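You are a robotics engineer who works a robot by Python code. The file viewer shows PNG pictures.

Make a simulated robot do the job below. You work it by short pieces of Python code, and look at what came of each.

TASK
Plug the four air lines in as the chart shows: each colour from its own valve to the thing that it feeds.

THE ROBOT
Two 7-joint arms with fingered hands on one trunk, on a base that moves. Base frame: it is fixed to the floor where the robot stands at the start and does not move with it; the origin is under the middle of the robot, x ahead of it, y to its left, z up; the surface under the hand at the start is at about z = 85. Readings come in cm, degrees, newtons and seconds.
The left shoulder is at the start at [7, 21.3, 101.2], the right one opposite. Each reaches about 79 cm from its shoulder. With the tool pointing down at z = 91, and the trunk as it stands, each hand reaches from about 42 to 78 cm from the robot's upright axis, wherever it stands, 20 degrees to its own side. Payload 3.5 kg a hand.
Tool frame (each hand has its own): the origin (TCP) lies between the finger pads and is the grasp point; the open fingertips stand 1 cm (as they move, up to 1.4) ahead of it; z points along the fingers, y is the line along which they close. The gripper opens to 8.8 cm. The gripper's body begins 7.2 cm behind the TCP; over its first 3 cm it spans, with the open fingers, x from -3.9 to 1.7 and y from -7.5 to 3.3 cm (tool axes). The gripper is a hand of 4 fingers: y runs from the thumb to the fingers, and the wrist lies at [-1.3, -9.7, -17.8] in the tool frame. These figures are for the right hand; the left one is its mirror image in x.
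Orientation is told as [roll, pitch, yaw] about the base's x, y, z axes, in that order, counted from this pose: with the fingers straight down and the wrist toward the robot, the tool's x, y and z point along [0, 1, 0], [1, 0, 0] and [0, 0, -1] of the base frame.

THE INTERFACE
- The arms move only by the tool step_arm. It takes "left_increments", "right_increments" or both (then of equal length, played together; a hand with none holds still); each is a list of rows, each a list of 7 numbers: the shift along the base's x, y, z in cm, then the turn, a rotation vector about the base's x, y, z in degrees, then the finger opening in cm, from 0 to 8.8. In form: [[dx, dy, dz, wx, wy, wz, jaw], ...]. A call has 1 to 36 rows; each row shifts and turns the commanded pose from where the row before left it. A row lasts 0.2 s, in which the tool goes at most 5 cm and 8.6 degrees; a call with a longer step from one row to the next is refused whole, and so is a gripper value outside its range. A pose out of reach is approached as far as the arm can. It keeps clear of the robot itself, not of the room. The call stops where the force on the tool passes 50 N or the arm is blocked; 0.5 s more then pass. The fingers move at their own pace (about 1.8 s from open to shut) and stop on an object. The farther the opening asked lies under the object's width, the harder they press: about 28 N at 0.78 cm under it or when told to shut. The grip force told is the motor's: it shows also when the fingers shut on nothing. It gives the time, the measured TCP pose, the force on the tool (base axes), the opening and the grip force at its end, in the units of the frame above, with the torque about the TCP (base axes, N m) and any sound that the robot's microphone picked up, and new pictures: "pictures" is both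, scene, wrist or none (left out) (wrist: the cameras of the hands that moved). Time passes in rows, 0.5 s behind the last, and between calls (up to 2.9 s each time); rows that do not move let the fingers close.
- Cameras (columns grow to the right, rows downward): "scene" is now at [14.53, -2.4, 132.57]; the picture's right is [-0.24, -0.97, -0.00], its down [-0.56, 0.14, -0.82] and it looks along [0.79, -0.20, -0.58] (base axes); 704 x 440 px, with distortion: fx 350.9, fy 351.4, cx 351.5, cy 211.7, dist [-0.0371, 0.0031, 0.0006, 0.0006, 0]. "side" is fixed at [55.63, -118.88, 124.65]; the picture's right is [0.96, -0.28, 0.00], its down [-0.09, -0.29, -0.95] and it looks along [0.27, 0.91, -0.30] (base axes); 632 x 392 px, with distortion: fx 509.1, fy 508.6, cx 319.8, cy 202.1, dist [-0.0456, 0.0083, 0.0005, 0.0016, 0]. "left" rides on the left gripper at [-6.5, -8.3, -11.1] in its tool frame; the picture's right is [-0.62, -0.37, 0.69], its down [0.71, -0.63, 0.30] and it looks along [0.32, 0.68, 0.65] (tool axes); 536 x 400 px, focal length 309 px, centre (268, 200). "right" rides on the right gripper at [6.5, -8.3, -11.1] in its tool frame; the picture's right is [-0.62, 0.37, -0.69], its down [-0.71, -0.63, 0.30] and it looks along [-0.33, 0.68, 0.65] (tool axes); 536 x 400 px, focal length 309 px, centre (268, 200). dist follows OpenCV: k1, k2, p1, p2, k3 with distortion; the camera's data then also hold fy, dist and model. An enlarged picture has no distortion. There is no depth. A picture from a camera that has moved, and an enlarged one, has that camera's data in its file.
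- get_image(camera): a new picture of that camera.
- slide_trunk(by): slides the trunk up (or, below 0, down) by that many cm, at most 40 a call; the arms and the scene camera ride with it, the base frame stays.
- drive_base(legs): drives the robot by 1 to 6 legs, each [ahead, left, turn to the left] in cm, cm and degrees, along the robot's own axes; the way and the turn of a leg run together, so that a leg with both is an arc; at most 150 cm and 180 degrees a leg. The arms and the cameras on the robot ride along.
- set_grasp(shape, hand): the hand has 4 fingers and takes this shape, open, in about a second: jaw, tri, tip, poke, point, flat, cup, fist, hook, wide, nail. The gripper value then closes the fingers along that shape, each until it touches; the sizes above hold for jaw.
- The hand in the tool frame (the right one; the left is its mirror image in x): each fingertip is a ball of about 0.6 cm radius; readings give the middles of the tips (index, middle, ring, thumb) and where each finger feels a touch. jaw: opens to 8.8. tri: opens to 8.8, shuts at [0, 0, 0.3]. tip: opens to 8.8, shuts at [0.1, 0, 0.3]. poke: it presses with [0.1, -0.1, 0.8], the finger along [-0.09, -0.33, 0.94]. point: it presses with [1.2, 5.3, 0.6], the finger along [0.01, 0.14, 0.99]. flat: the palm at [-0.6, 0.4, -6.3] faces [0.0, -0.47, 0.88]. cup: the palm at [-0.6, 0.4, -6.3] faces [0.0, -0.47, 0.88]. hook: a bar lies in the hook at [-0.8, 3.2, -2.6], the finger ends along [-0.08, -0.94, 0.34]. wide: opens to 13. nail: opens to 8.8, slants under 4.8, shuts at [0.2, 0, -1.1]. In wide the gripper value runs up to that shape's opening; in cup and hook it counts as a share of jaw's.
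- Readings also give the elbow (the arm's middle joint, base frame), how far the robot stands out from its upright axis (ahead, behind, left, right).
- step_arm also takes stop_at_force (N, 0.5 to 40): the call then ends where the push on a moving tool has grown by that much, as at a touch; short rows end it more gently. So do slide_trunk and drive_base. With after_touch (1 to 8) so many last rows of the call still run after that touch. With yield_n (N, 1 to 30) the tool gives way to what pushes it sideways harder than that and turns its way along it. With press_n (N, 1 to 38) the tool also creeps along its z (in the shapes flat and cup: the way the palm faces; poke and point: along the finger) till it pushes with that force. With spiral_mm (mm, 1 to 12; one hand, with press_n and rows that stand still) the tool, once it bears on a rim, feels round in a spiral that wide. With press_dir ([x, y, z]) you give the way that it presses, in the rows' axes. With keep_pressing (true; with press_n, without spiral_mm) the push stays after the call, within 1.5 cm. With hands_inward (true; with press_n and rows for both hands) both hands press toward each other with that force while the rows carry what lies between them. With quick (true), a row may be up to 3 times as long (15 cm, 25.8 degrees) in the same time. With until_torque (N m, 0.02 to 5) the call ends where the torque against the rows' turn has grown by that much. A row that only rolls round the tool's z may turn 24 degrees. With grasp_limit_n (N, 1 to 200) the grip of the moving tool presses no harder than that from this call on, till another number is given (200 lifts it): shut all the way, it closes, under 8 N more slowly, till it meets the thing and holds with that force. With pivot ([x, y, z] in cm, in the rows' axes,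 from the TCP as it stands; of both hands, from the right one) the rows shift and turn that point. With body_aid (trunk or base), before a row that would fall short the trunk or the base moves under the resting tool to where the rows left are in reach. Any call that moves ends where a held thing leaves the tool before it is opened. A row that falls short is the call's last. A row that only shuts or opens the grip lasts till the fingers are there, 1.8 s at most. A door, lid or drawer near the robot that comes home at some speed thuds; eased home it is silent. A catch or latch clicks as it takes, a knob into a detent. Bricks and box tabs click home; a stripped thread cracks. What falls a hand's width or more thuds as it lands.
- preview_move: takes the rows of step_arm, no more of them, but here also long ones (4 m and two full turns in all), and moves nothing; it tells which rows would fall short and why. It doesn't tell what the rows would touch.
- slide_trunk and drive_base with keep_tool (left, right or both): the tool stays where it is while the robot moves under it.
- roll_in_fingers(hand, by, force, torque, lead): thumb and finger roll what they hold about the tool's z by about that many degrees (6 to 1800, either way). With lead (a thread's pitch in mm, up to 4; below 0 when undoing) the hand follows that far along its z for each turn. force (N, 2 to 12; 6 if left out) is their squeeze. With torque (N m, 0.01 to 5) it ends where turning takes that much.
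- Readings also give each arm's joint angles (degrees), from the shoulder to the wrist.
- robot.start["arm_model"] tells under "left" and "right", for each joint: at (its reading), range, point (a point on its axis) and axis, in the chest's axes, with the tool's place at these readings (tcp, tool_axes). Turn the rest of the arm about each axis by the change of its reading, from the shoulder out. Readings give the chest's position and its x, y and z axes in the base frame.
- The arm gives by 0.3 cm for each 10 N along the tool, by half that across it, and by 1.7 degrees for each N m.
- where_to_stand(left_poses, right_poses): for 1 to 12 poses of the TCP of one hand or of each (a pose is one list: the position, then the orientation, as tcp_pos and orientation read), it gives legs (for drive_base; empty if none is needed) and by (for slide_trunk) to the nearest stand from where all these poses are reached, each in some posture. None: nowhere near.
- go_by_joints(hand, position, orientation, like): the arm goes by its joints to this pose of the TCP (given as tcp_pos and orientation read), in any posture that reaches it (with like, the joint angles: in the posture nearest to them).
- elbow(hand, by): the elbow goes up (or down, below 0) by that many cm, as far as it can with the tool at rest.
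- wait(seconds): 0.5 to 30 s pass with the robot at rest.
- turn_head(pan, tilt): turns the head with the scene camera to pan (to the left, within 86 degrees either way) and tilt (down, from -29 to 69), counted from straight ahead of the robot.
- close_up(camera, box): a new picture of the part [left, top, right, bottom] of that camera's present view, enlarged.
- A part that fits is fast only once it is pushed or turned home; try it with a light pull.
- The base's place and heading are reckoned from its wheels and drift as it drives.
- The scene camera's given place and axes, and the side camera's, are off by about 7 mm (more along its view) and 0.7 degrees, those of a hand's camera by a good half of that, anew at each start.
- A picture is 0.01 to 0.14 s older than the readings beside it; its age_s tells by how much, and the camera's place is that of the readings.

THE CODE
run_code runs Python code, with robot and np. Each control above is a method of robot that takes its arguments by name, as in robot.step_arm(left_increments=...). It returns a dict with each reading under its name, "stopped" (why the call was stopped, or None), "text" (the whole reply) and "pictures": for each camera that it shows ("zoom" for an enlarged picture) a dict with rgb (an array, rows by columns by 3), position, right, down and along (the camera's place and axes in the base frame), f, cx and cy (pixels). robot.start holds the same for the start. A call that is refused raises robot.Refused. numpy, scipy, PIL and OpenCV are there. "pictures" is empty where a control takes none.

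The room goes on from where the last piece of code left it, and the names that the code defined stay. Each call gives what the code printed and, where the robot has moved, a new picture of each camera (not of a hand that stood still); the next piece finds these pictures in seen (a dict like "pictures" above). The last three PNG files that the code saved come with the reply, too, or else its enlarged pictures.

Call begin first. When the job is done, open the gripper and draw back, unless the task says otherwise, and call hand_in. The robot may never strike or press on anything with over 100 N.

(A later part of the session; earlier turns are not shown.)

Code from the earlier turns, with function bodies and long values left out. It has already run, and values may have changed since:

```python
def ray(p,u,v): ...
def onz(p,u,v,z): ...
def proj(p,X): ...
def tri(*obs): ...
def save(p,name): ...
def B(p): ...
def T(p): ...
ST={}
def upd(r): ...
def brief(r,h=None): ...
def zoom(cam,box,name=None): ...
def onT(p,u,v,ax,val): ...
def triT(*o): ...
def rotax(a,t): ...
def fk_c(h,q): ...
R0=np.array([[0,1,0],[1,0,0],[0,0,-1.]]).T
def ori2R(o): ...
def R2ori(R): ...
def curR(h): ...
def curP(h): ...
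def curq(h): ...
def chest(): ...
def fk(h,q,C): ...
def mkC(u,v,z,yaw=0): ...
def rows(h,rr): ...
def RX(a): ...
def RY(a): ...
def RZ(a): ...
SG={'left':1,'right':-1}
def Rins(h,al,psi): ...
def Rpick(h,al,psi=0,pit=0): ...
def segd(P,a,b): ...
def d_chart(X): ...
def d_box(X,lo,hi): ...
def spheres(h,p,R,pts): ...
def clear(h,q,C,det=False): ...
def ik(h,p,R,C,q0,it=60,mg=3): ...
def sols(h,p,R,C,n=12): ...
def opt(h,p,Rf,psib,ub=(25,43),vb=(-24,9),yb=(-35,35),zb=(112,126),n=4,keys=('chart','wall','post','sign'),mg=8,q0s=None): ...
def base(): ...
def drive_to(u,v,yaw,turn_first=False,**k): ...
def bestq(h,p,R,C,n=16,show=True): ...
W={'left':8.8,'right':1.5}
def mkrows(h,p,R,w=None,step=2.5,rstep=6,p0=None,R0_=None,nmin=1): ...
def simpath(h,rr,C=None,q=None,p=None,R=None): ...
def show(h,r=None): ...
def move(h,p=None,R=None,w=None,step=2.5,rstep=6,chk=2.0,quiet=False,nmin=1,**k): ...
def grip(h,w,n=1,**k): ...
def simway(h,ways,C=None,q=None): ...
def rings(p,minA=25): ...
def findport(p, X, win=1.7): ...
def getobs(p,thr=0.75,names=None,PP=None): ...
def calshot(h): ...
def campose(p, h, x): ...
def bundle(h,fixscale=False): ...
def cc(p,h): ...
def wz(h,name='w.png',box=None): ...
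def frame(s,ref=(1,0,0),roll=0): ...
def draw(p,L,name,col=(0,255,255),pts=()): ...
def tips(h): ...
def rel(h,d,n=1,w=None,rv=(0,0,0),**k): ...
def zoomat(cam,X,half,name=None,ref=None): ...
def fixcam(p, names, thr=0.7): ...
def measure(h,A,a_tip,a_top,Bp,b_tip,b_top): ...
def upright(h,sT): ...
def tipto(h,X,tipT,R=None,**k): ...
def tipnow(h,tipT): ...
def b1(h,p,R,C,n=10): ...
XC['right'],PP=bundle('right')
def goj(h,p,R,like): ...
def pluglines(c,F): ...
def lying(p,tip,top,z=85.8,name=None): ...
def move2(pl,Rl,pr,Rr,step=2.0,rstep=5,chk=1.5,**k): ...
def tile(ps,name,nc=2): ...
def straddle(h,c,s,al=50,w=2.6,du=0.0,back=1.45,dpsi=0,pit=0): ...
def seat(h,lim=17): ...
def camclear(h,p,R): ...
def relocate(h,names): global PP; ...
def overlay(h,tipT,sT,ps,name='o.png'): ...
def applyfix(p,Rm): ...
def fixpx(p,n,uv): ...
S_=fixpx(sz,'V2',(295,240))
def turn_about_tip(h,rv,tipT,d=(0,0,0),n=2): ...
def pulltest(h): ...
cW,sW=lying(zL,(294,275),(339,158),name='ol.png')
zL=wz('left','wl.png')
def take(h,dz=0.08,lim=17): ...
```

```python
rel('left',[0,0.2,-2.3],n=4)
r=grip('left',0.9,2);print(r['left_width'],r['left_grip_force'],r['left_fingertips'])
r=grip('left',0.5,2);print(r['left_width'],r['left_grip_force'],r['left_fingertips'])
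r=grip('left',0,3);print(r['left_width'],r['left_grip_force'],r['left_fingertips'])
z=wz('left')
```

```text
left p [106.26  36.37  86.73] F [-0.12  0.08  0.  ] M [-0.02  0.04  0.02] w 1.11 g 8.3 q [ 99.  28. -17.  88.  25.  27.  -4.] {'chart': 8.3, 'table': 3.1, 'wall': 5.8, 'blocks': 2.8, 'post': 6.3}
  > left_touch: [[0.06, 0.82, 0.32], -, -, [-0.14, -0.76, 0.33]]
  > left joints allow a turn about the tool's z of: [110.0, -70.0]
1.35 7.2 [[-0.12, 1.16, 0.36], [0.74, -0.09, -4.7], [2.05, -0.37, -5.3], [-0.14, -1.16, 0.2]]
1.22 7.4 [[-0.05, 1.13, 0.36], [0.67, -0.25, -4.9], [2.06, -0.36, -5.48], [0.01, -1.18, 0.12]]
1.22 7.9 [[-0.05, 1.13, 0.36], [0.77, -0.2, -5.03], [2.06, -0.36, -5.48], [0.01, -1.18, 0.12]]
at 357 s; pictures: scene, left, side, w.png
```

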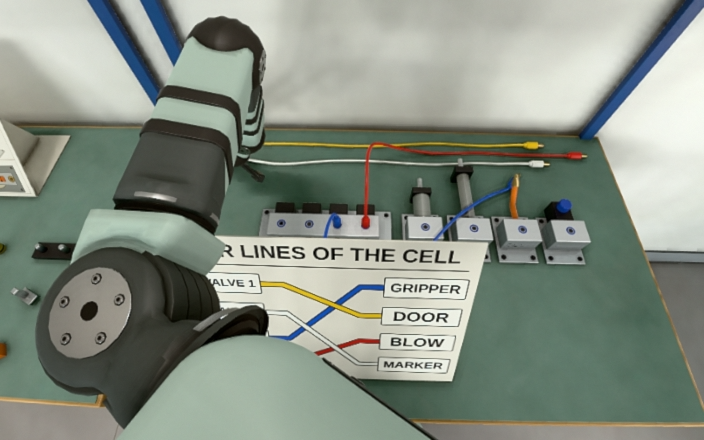

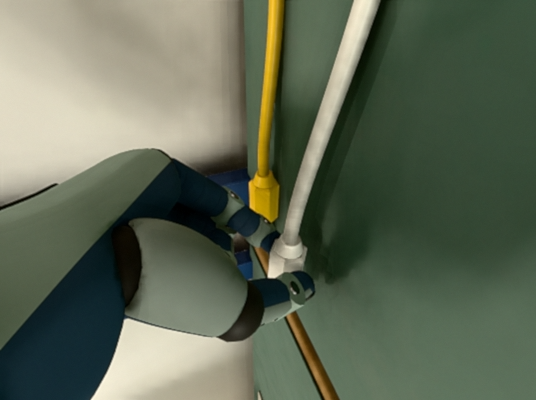

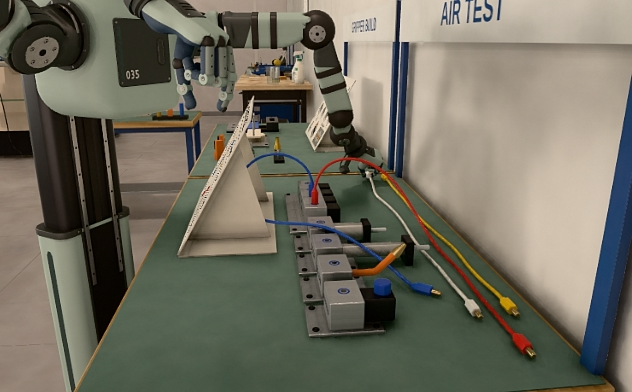

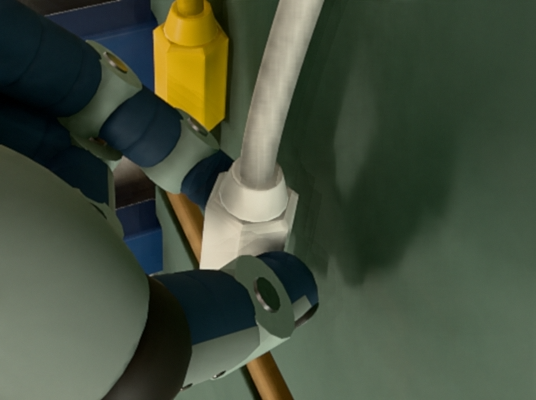

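```python
p=curP('left')
move('left',[p[0],p[1],85.9],None,step=0.12,stop_at_force=2.5)
r=grip('left',1.8,3);print(r['left_width'],r['left_grip_force'],r['left_fingertips'],curP('left'))
z=wz('left','w1.png')
z=take('left',dz=0.05)
```

```text
left p [106.11  36.35  86.  ] F [-1.11  0.52  0.5 ] M [0.02 0.04 0.  ] w 1.19 g 9.5 q [ 98.  28. -16.  87.  26.  27.  -4.] {'chart': 7.9, 'table': 2.4, 'wall': 5.8, 'blocks': 2.6, 'post': 6.4}
  STOPPED stopped in row 8 (left hand): the force on the tool changed by as much as was asked; the commanded pose now lies on the row's line, as far along as the tool got
  > left_touch: [[0.01, 0.79, 0.33], -, -, [-0.18, -0.81, 0.28]]
  > left joints allow a turn about the tool's z of: [110.0, -70.0]
  > stopped in row 8 (left hand): the force on the tool changed by as much as was asked; the commanded pose now lies on the row's line, as far along as the tool got
1.8 0.1 [[0.07, 1.46, 0.34], [0.77, -0.2, -5.03], [2.06, -0.36, -5.48], [-0.11, -1.5, 0.18]] [106.12  36.4   85.95]
left p [106.19  36.53  86.02] F [-0.68  1.    2.5 ] M [ 0.04 -0.01  0.04] w 0.95 g 17.2 q [ 98.  28. -16.  87.  26.  27.  -4.] {'chart': 8.0, 'table': 2.4, 'wall': 6.0, 'blocks': 2.6, 'post': 6.4}
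  > left_mean force: [-0.01, 0.34, 1.58]
  > left_touch: [[-0.17, 0.81, 0.38], -, -, [-0.12, -0.66, 0.2]]
  > right_mean force: [0.09, 0.11, -0.19]
  > left joints allow a turn about the tool's z of: [110.0, -70.0]
[[-0.16, 1.08, 0.34], [0.69, -0.34, -4.66], [2.01, -0.56, -5.24], [-0.06, -1.1, 0.11]]
at 364 s; pictures: scene, left, side, w1.png, w0.png
```

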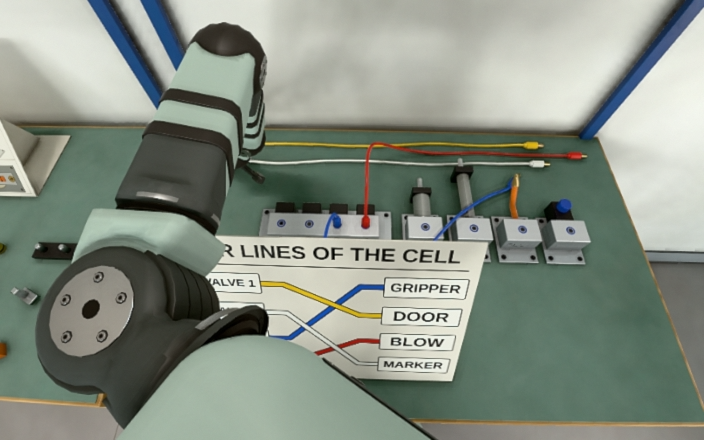

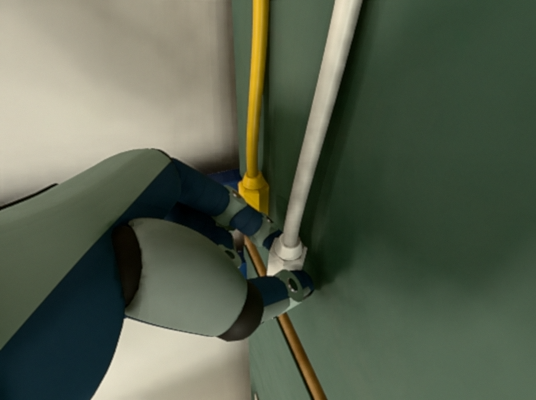

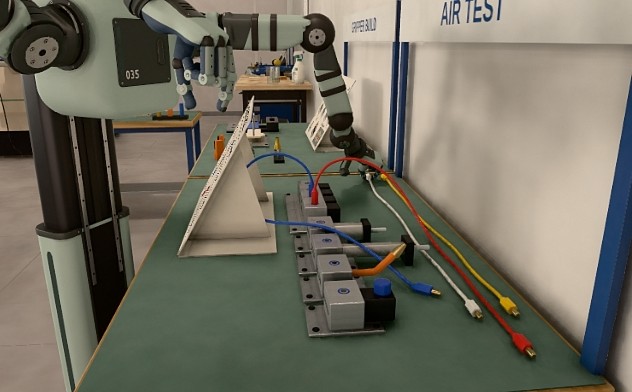

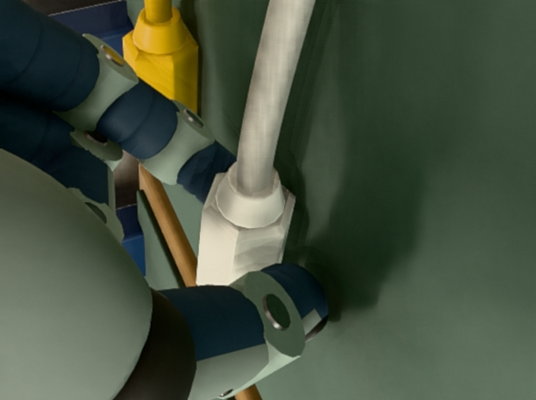

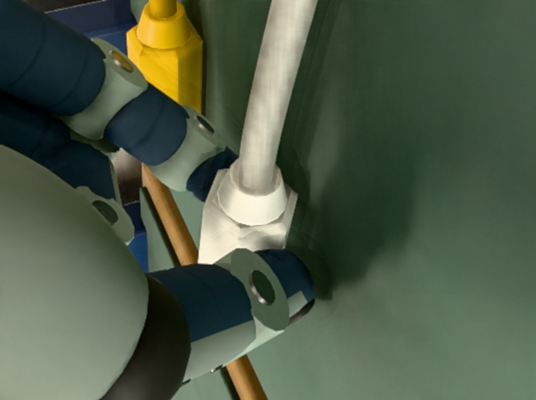

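```python
rel('left',[0,-1,3],n=4)
move('left',[103,30,97],RZ(-12)@R0,step=1.5,rstep=4,quiet=True)
move('left',[95,20,100],Rins('left',50,-45),step=1.5,rstep=4)
relocate('left',['V1','V2'])
move('left',PP['V2']+[0,0,7],Rins('left',52,-55),step=1.2,rstep=3)
sz=zoomat('side',PP['V2']+[0,0,4],6,'s.png');cz=zoomat('scene',PP['V2']+[0,0,4],6,'c.png');z=wz('left')
```

```text
left p [106.16  35.47  89.01] F [-0.24 -0.35  0.1 ] M [ 0.   -0.02 -0.02] w 1.08 g 8.1 q [104.  26. -18.  92.  26.  27.  -4.] {'chart': 9.5, 'table': 5.4, 'wall': 6.0, 'blocks': 3.2, 'post': 7.2}
  > left_touch: [[-0.01, 0.73, 0.31], -, -, [-0.07, -0.73, 0.28]]
  > left joints allow a turn about the tool's z of: [120.0, -70.0]
left p [94.85 20.04 99.77] F [-0.4   0.54  0.  ] M [-0.    0.01  0.  ] w 1.1 g 7.3 q [138.  69. -29.  83. -49. -50. -29.] {'chart': 10.6, 'blocks': 10.8, 'post': 11.7}
  > left_touch: [[-0.02, 0.65, 0.3], -, -, [-0.17, -0.77, 0.31]]
  > left joints allow a turn about the tool's z of: [10.0, -190.0]
   V1 [86.2  17.34 90.1 ] 0.96
   V2 [86.17 11.54 90.1 ] 0.96
shift [0.27 0.02 0.  ]
left p [86.11 11.48 97.11] F [-0.18 -0.13 -1.  ] M [ 0.01  0.01 -0.02] w 1.1 g 7.8 q [128.  59. -23. 103. -45. -38. -44.] {'chart': 8.7, 'table': 11.9, 'blocks': 6.6}
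  > left_touch: [[0.02, 0.73, 0.27], -, -, [-0.12, -0.78, 0.26]]
  > left joints allow a turn about the tool's z of: [50.0, -300.0]
at 374 s; pictures: scene, left, side, s.png, c.png, w.png
```

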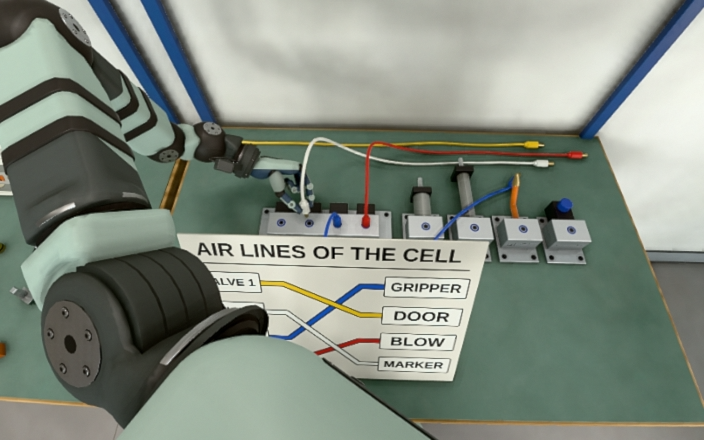

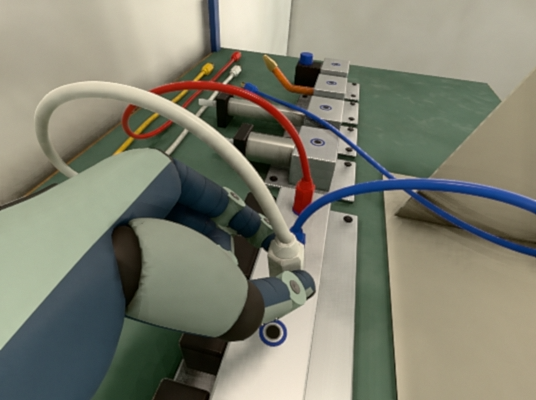

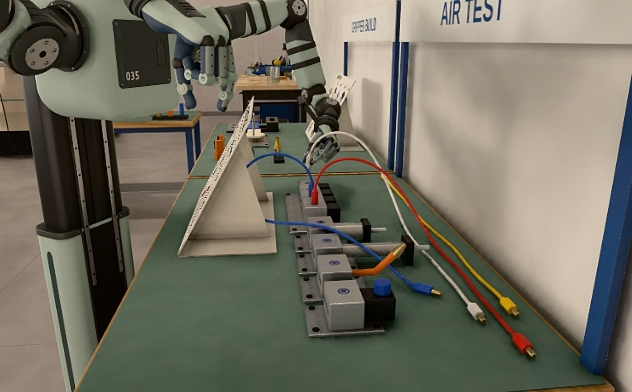

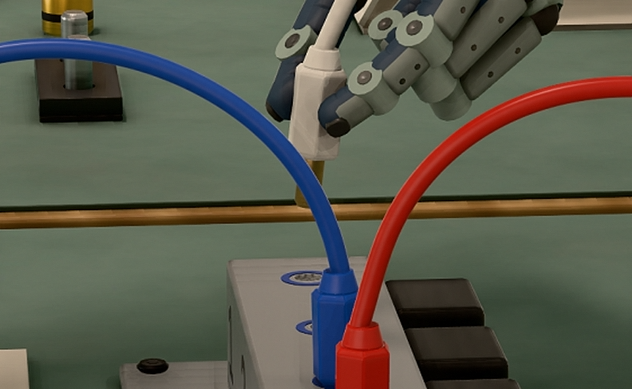

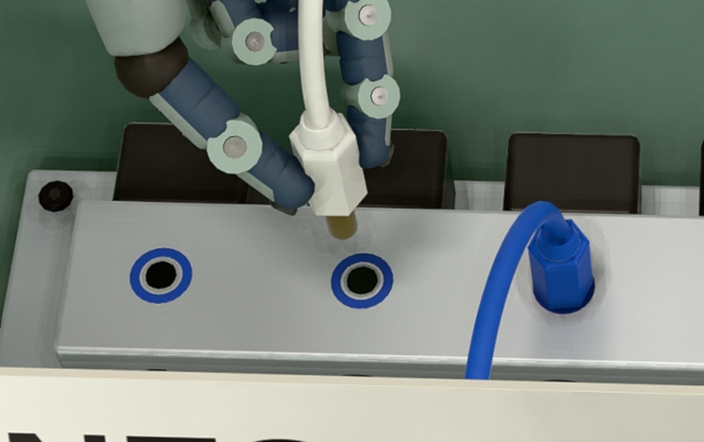

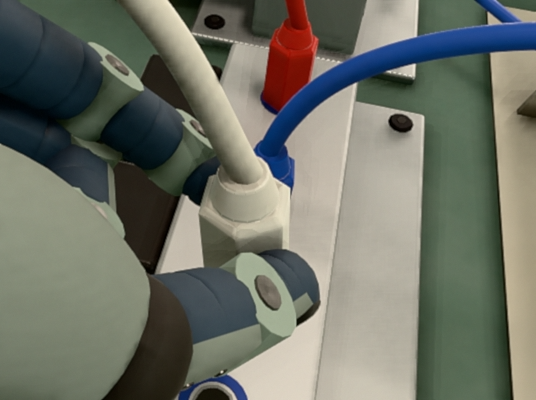

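```python
SIDEFIX=S_['fix']
S0_=applyfix(sz,SIDEFIX);print(proj(S0_,B(PP['V1'])),proj(S0_,B(PP['V2'])))
S_=fixpx(sz,'V1',(307.5,278));C_=fixcam(cz,['V1','V2'])
tipT,sT=measure('left',S_,(308,204),(324,49),C_,(343,227),(318,120));print(PP['V2'])
Rg=upright('left',sT);print(np.degrees(np.arccos(sT[2])))
tipto('left',PP['V2']+[0,0,0.7],tipT,Rg)
print(tipnow('left',tipT))
sz=zoomat('side',PP['V2']+[0,0,2.5],4.2,'s.png');cz=zoomat('scene',PP['V2']+[0,0,2],4.2,'c.png');z=wz('left')
```

```text
[302.9  275.65] [319.53 325.42]
tip [85.73 11.6  94.05] [0.01, 0.01] top [86.24 11.77 98.83] [0.02, 0.02] len 4.81 lean of top toward u,v (deg) [6.14 2.  ]
in tool: tip [ 2.26 -0.31  2.07] dir [ 0.72 -0.03  0.7 ]
[86.18 11.52 90.1 ]
45.829921195993236
left p [86.32 11.25 93.94] F [ 0.03  0.41 -0.3 ] M [0.01 0.04 0.  ] w 1.1 g 8.0 q [122.  59. -19. 103. -45. -32. -51.] {'chart': 7.2, 'table': 9.2, 'blocks': 3.9}
  > left_touch: [[-0.03, 0.78, 0.3], -, -, [-0.12, -0.8, 0.36]]
  > left joints allow a turn about the tool's z of: [60.0, -290.0]
[86.27 11.48 90.86]
at 375 s; pictures: scene, left, side, s.png, c.png, w.png
```

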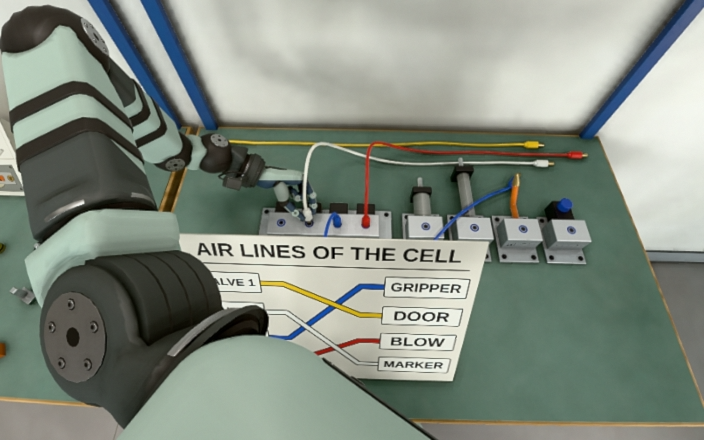

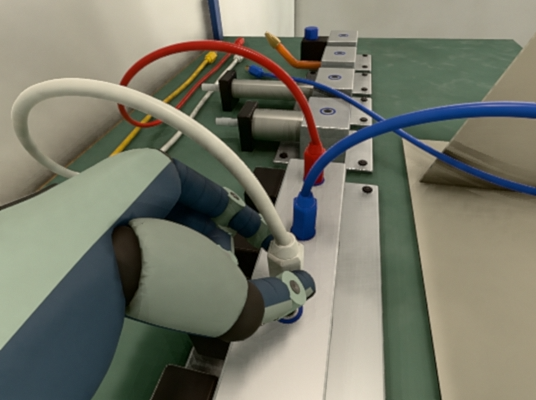

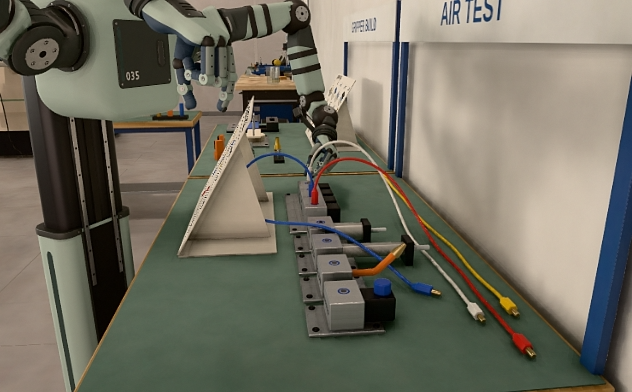

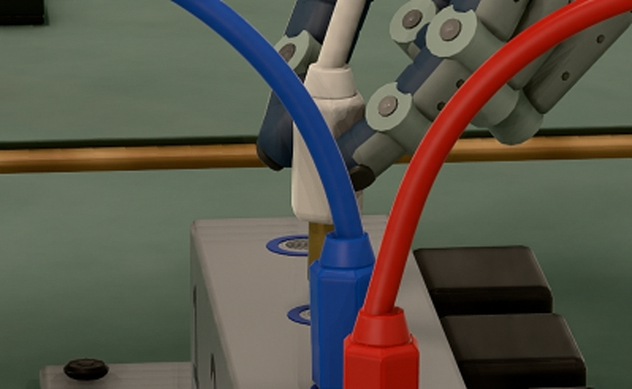

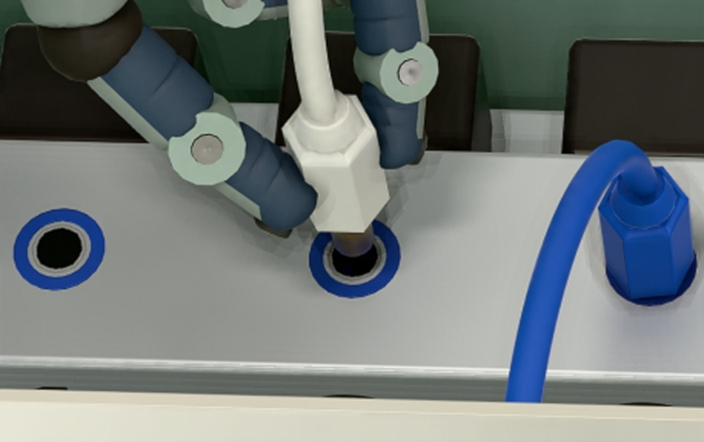

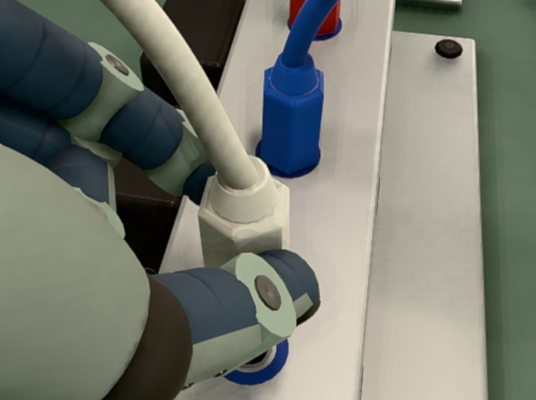

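```python
rel('left',[-0.05,0,-2.2],n=14,stop_at_force=5);print(tipnow('left',tipT))
sz=zoomat('side',PP['V2']+[0,0,2.5],4.2,'s.png');cz=zoomat('scene',PP['V2']+[0,0,2],4.2,'c.png')
```

```text
left p [86.36 11.34 92.63] F [-0.56  2.03 -2.8 ] M [ 0.05 -0.01  0.  ] w 0.98 g 16.7 q [117.  60. -16. 101. -44. -32. -52.] {'chart': 6.9, 'table': 7.7, 'blocks': 2.4}
  STOPPED stopped in row 11 (left hand): the force on the tool changed by as much as was asked; the commanded pose now lies on the row's line, as far along as the tool got
  > left_touch: [[-0.13, 0.74, 0.33], -, -, [-0.16, -0.77, 0.36]]
  > left joints allow a turn about the tool's z of: [60.0, -290.0]
  > stopped in row 11 (left hand): the force on the tool changed by as much as was asked; the commanded pose now lies on the row's line, as far along as the tool got
[86.3  11.57 89.55]
at 378 s; pictures: scene, left, side, s.png, c.png
```

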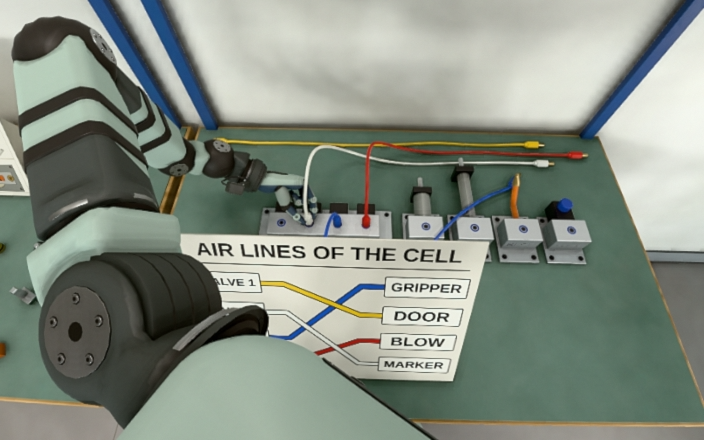

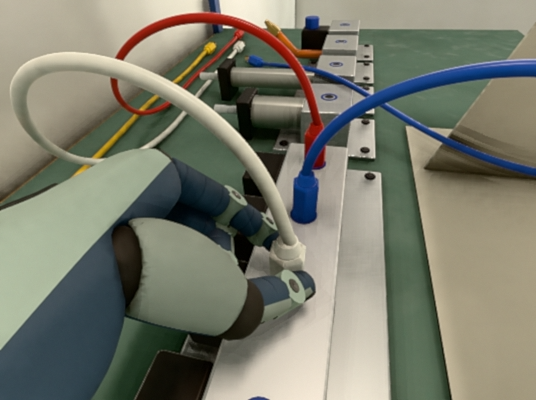

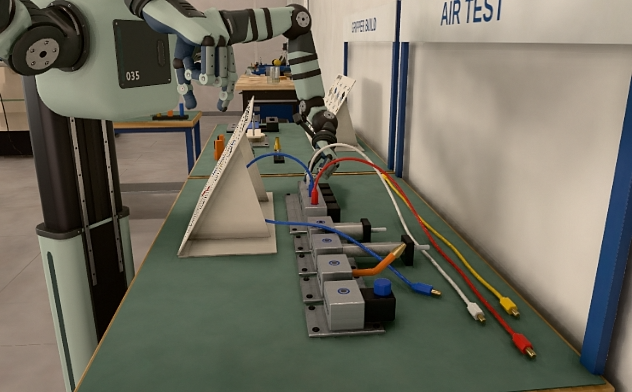

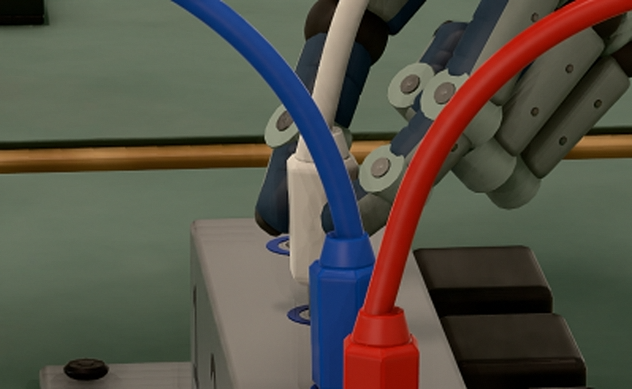

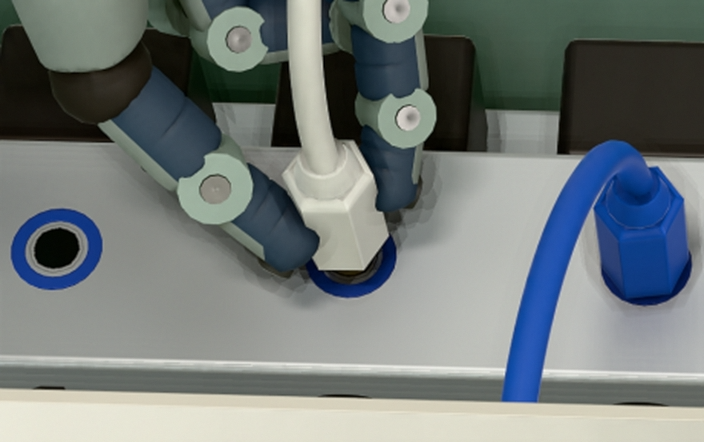

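```python
r=grip('left',0,2,grasp_limit_n=28);show('left',r)
r=rel('left',[0,0.08,-1.5],n=14,stop_at_force=20);print(tipnow('left',tipT))
sz=zoomat('side',PP['V2']+[0,0,2.5],4.2,'s.png');cz=zoomat('scene',PP['V2']+[0,0,2],4.2,'c.png')
```

```text
left p [86.43 11.32 92.66] F [ 0.21  0.54 -2.5 ] M [ 0.06  0.03 -0.03] w 0.91 g 27.8 q [117.  60. -15. 101. -44. -32. -52.] {'chart': 6.9, 'table': 7.7, 'blocks': 2.4}
  > left_mean force: [-0.34, 1.37, -2.1]
  > left_touch: [[-0.17, 0.76, 0.35], -, -, [-0.13, -0.75, 0.25]]
  > right_mean force: [0.21, 0.25, 0.02]
  > left joints allow a turn about the tool's z of: [60.0, -290.0]
left p [86.49 11.35 91.63] F [-0.73 -1.04 10.4 ] M [-0.02  0.02 -0.02] w 0.92 g 28.5 q [112.  60. -11.  98. -45. -32. -52.] {'chart': 6.9, 'table': 6.8, 'blocks': 1.5}
  > left_touch: [[-0.15, 0.76, 0.34], -, -, [-0.37, -0.86, 0.19]]
  > left joints allow a turn about the tool's z of: [50.0, -300.0]
[86.43 11.55 88.55]
at 382 s; pictures: scene, left, side, s.png, c.png
```

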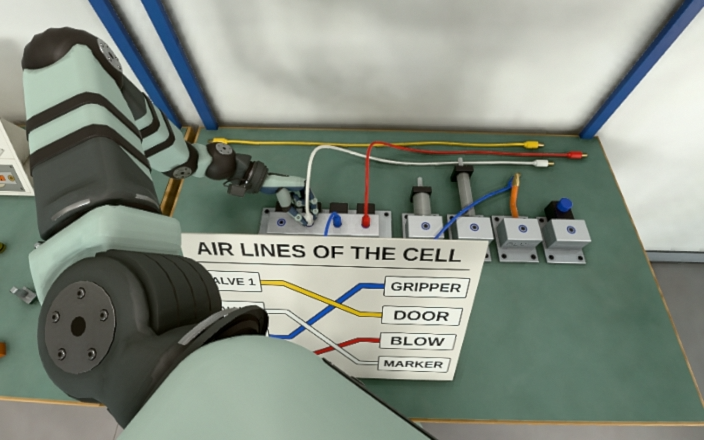

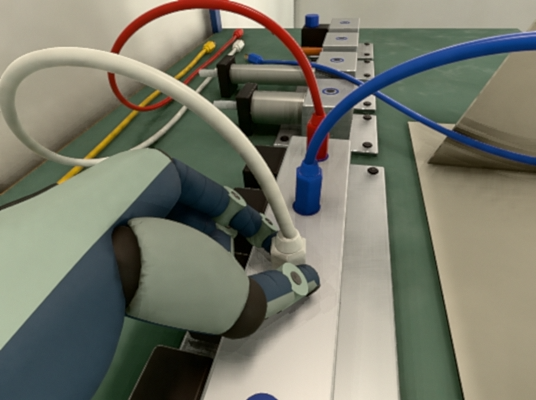

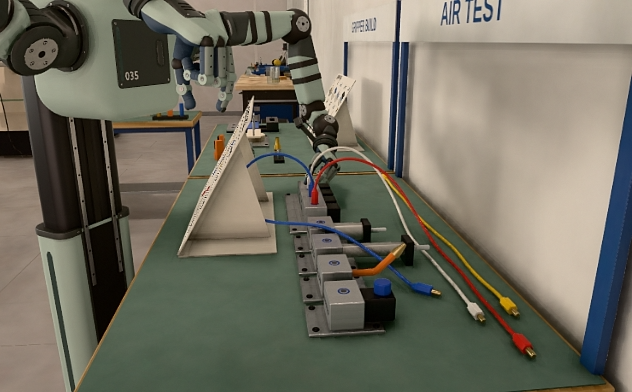

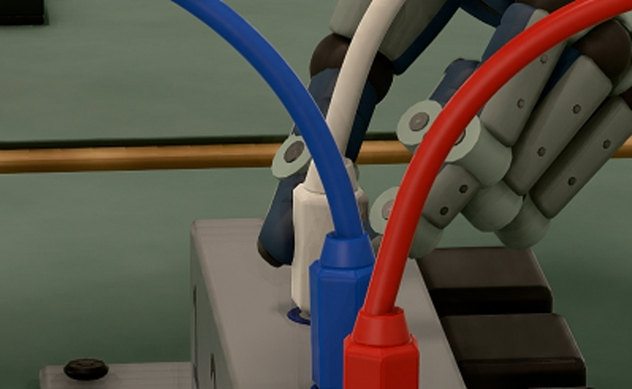

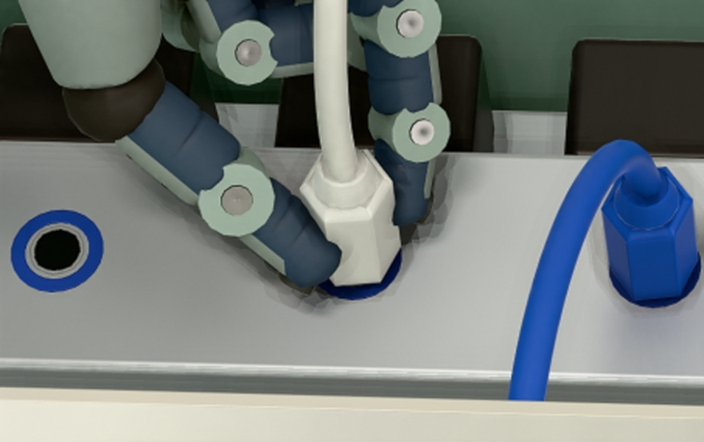

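```python
r=rel('left',[-0.1,0,-0.5],n=6,stop_at_force=14);print(tipnow('left',tipT))
sz=zoomat('side',PP['V2']+[0,0,2.5],4.2,'s.png');cz=zoomat('scene',PP['V2']+[0,0,2],4.2,'c.png')
```

```text
left p [86.48 11.35 91.44] F [ 1.68  2.02 16.7 ] M [-0.02  0.04 -0.02] w 0.92 g 27.7 q [112.  61. -11.  98. -45. -32. -52.] {'chart': 6.7, 'table': 6.6, 'blocks': 1.3}
  > left_touch: [[-0.1, 0.72, 0.33], -, -, [-0.26, -0.77, 0.24]]
  > left joints allow a turn about the tool's z of: [50.0, -300.0]
  > heard: snap
[86.43 11.54 88.36]
at 383 s; pictures: scene, side, s.png, c.png
```

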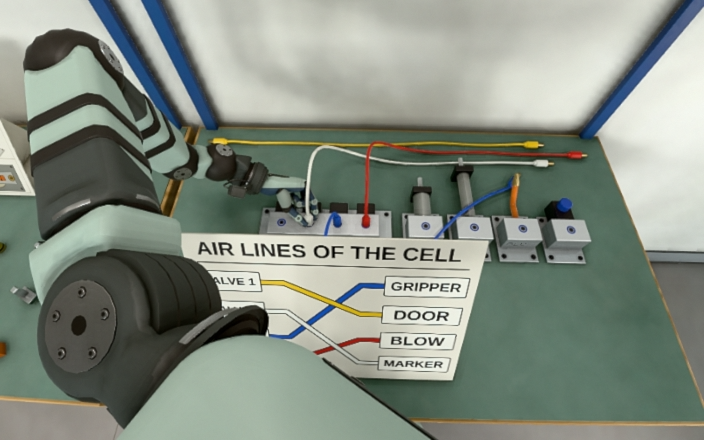

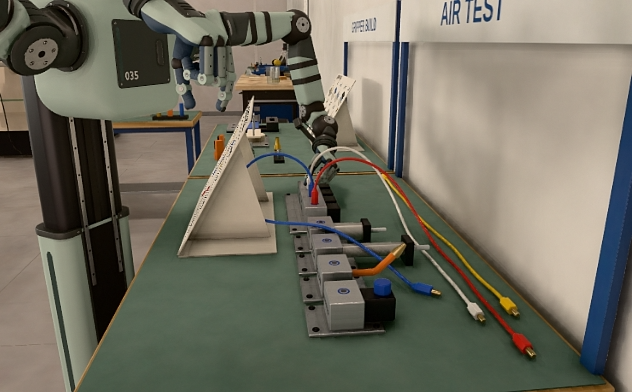

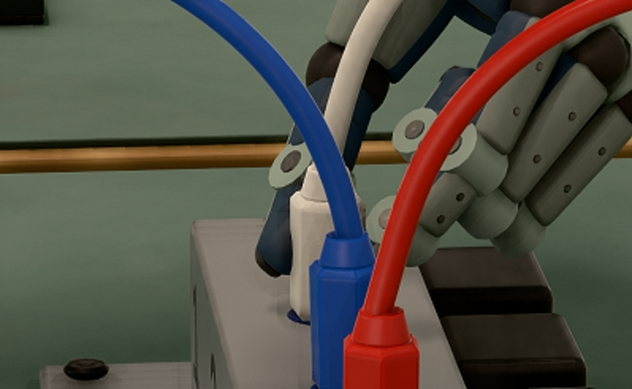

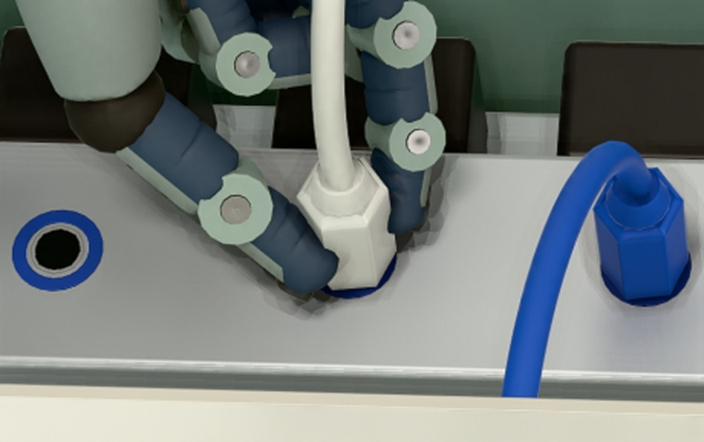

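```python
pulltest('left')
r=grip('left',3.0,3,grasp_limit_n=17)
R=curR('left')
rel('left',-3.2*R[:,2]+[0,0,0.4],n=4,stop_at_force=6)
rel('left',[1,9,2],n=5)
move('left',[100,33,99],RZ(-25)@RX(-5)@R0,quiet=True)
move('left',[109.5,36.5,91],Rpick('left',52),w=2.6,stop_at_force=6)
zL=wz('left','wl.png',[250,120,450,320]);c=zoomat('side',[112,34,92],8,'s.png')
```

```text
pull [0.46 0.22 6.96] rise 0.03
  pull [ 0.67 -0.84  2.43] rise 0.17
  pull [ 0.61 -1.27  1.02] rise 0.2
  pull [ 1.63 -0.95 -2.27] rise 0.28
  pull [-0.2  -0.33 -8.98] rise 0.54
left p [88.01 12.93 94.25] F [ 0.02 -0.71  0.5 ] M [-0.02 -0.01  0.  ] w 3.24 g 0.1 q [122.  60. -19.  98. -46. -36. -49.] {'chart': 8.8, 'table': 9.5, 'blocks': 4.2}
  > left joints allow a turn about the tool's z of: [50.0, -300.0]
left p [89.19 21.79 96.25] F [0.34 0.97 0.6 ] M [-0.03  0.01 -0.01] w 3.24 g 0.0 q [133.  67. -34.  88. -53. -50. -44.] {'chart': 10.2, 'table': 11.5, 'blocks': 6.8}
  > left joints allow a turn about the tool's z of: [20.0, -230.0]
left p [109.3   36.62  90.75] F [-0.09  0.49 -0.3 ] M [-0.01 -0.01  0.01] w 2.34 g 0.1 q [107.  28. -23.  87.  19.  21.  -8.] {'chart': 9.7, 'table': 7.2, 'wall': 2.7, 'blocks': 7.4, 'post': 4.3}
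  > left joints allow a turn about the tool's z of: [100.0, -70.0]
at 403 s; pictures: scene, left, side, pull.png, wl.png, s.png
```

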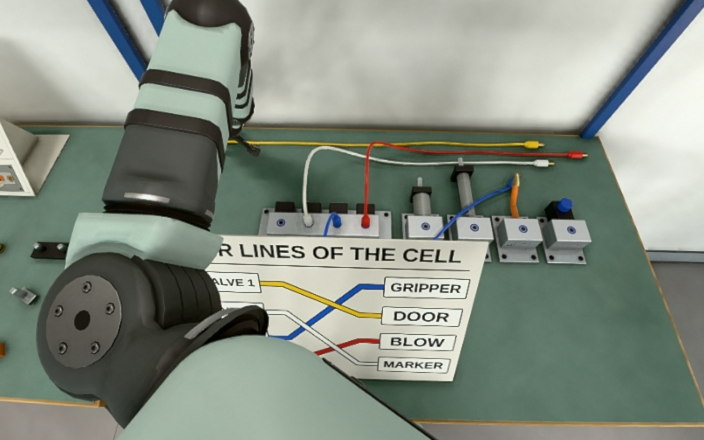

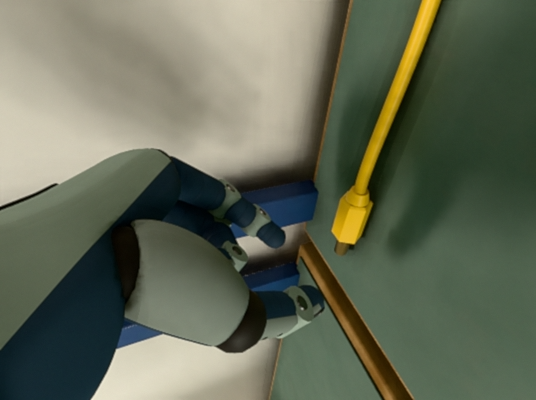

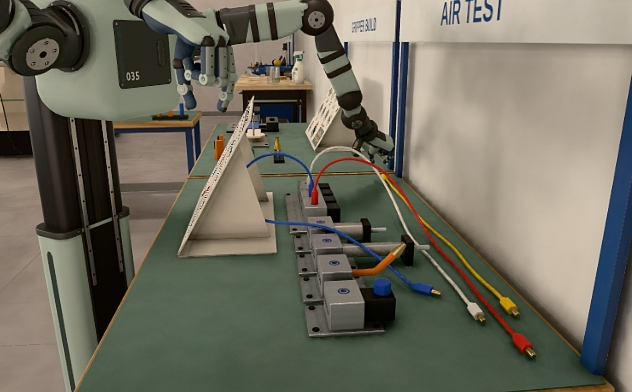

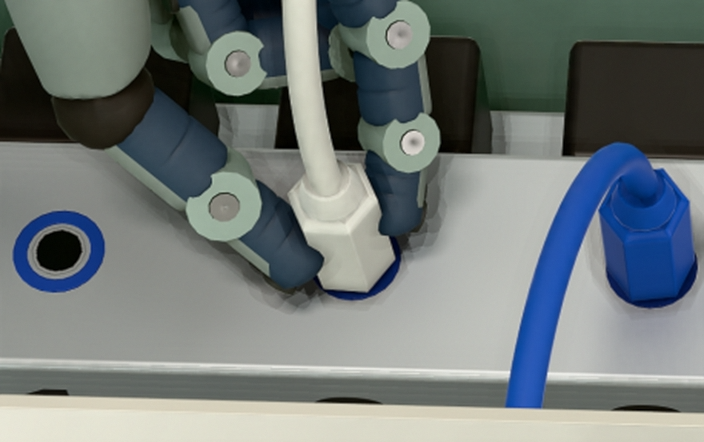

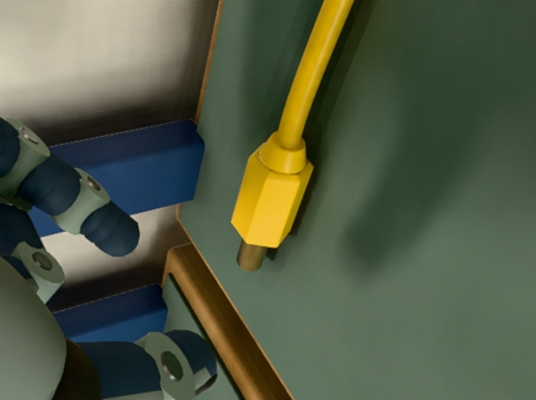

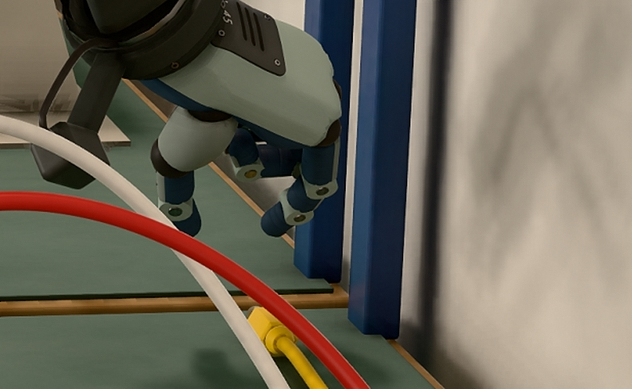

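```python
cY,sY=lying(zL,(250,260),(288,141),name='ol.png')
def straddle(h,c,s,al=50,w=2.6,du=0.0,back=1.45,dpsi=0,pit=0,chk=1.0):
    psi=np.degrees(np.arctan2(s[1],s[0]))-90*SG[h]+dpsi;R=Rpick(h,al,psi,pit);g=c-back*s+np.array([du,0,0])
    for zz,st,f in((88.2,1.2,5),(86.7,0.5,4)):
        r=move(h,[g[0],g[1],zz],R,w=w,step=st,rstep=3,chk=chk,stop_at_force=f,quiet=True)
        if r['stopped']: return
    move(h,[g[0],g[1],85.5],R,step=0.13,chk=chk,stop_at_force=3)
    print('goal',g,'tips',tips(h))
straddle('left',cY,sY,al=52,w=2.5,back=1.4)
zL=wz('left','wl.png');c=zoomat('side',[112,34,90],8,'s.png')
```

```text
tip [111.34  39.63  85.8 ] top [111.41  34.82  85.8 ] len 4.81 dir 90.9 hexfront [111.36  38.13  85.8 ]
left p [111.35  36.86  85.99] F [-0.75 -0.33  0.6 ] M [ 0.02  0.01 -0.03] w 2.39 g 0.0 q [ 94.  29. -18.  73.  20.  16.  -6.] {'chart': 6.8, 'table': 2.4, 'wall': 0.7, 'blocks': 7.8, 'post': 3.1}
  STOPPED stopped in row 7 (left hand): the force on the tool changed by as much as was asked; the commanded pose now lies on the row's line, as far along as the tool got
  > left joints allow a turn about the tool's z of: [80.0, -50.0]
  > stopped in row 7 (left hand): the force on the tool changed by as much as was asked; the commanded pose now lies on the row's line, as far along as the tool got
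goal [111.38  36.73  85.8 ] tips [array([113.18,  37.03,  85.72]), array([109.51,  36.98,  85.68])]
at 408 s; pictures: scene, left, side, ol.png, wl.png, s.png
```

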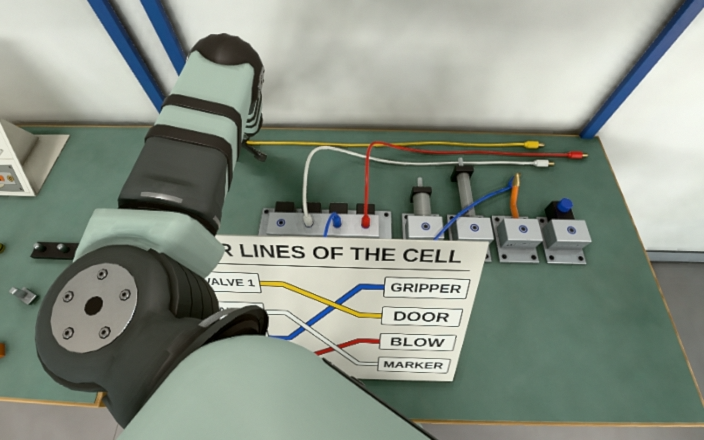

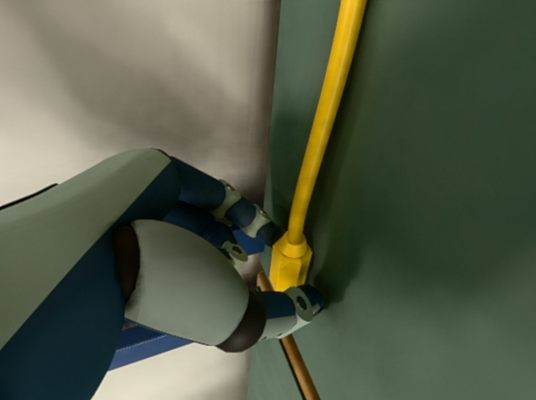

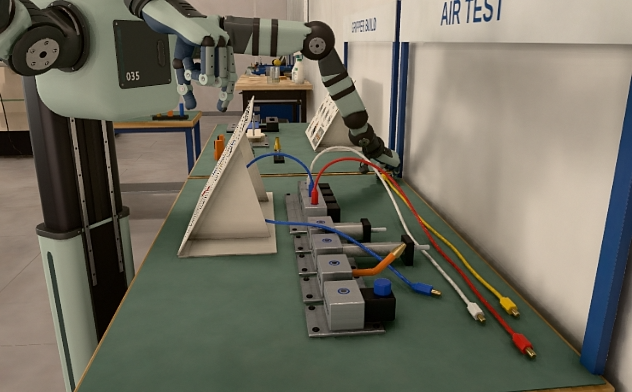

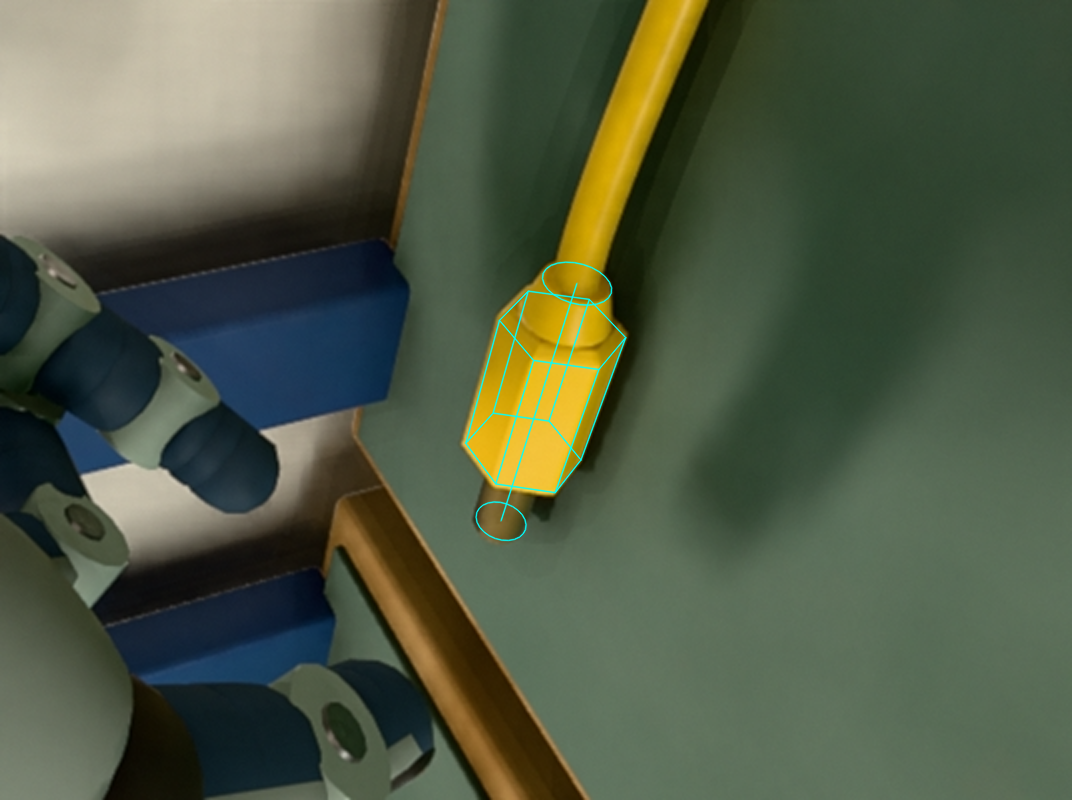

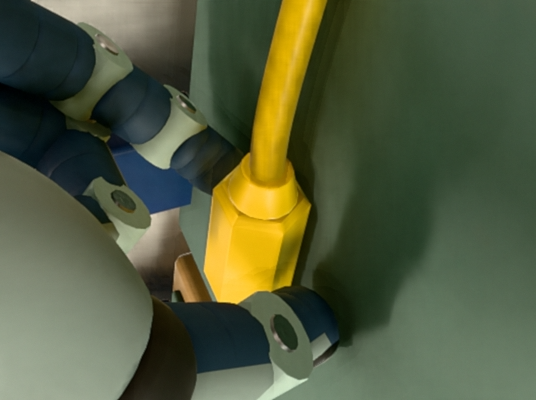

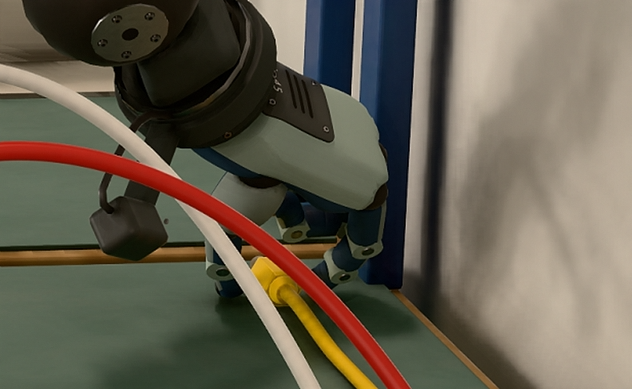

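```python
z=take('left',dz=0.05)
rel('left',[-0.8,-0.7,3],n=5)
z=wz('left');print(ST['left_fingertips'])
```

```text
left p [111.46  36.94  86.05] F [1.37 0.85 1.8 ] M [ 0.02 -0.01  0.01] w 1.08 g 17.2 q [ 94.  29. -18.  73.  20.  16.  -6.] {'chart': 6.8, 'table': 2.4, 'wall': 0.7, 'blocks': 7.8, 'post': 3.1}
  > left_mean force: [-0.01, 0.17, 0.7]
  > left_touch: [[-0.09, 0.75, 0.33], -, -, [-0.07, -0.8, 0.29]]
  > right_mean force: [0.02, 0.11, 0.09]
  > left joints allow a turn about the tool's z of: [80.0, -50.0]
[[-0.2, 0.99, 0.33], [0.73, -0.31, -4.62], [2.08, -0.59, -5.18], [0.04, -1.21, 0.19]]
left p [110.68  36.25  89.09] F [-0.75 -0.33 -0.2 ] M [ 0.   -0.02  0.04] w 1.07 g 17.0 q [102.  28. -20.  81.  21.  18.  -6.] {'chart': 8.6, 'table': 5.4, 'wall': 1.5, 'blocks': 7.5, 'post': 4.0}
  > left_touch: [[-0.1, 0.77, 0.23], -, -, [-0.14, -0.8, 0.36]]
  > left joints allow a turn about the tool's z of: [90.0, -60.0]
[[-0.22, 1.05, 0.32], [0.72, -0.28, -4.88], [2.16, -0.42, -5.42], [0.04, -1.21, 0.19]]
at 412 s; pictures: scene, left, side, w0.png, w.png
```

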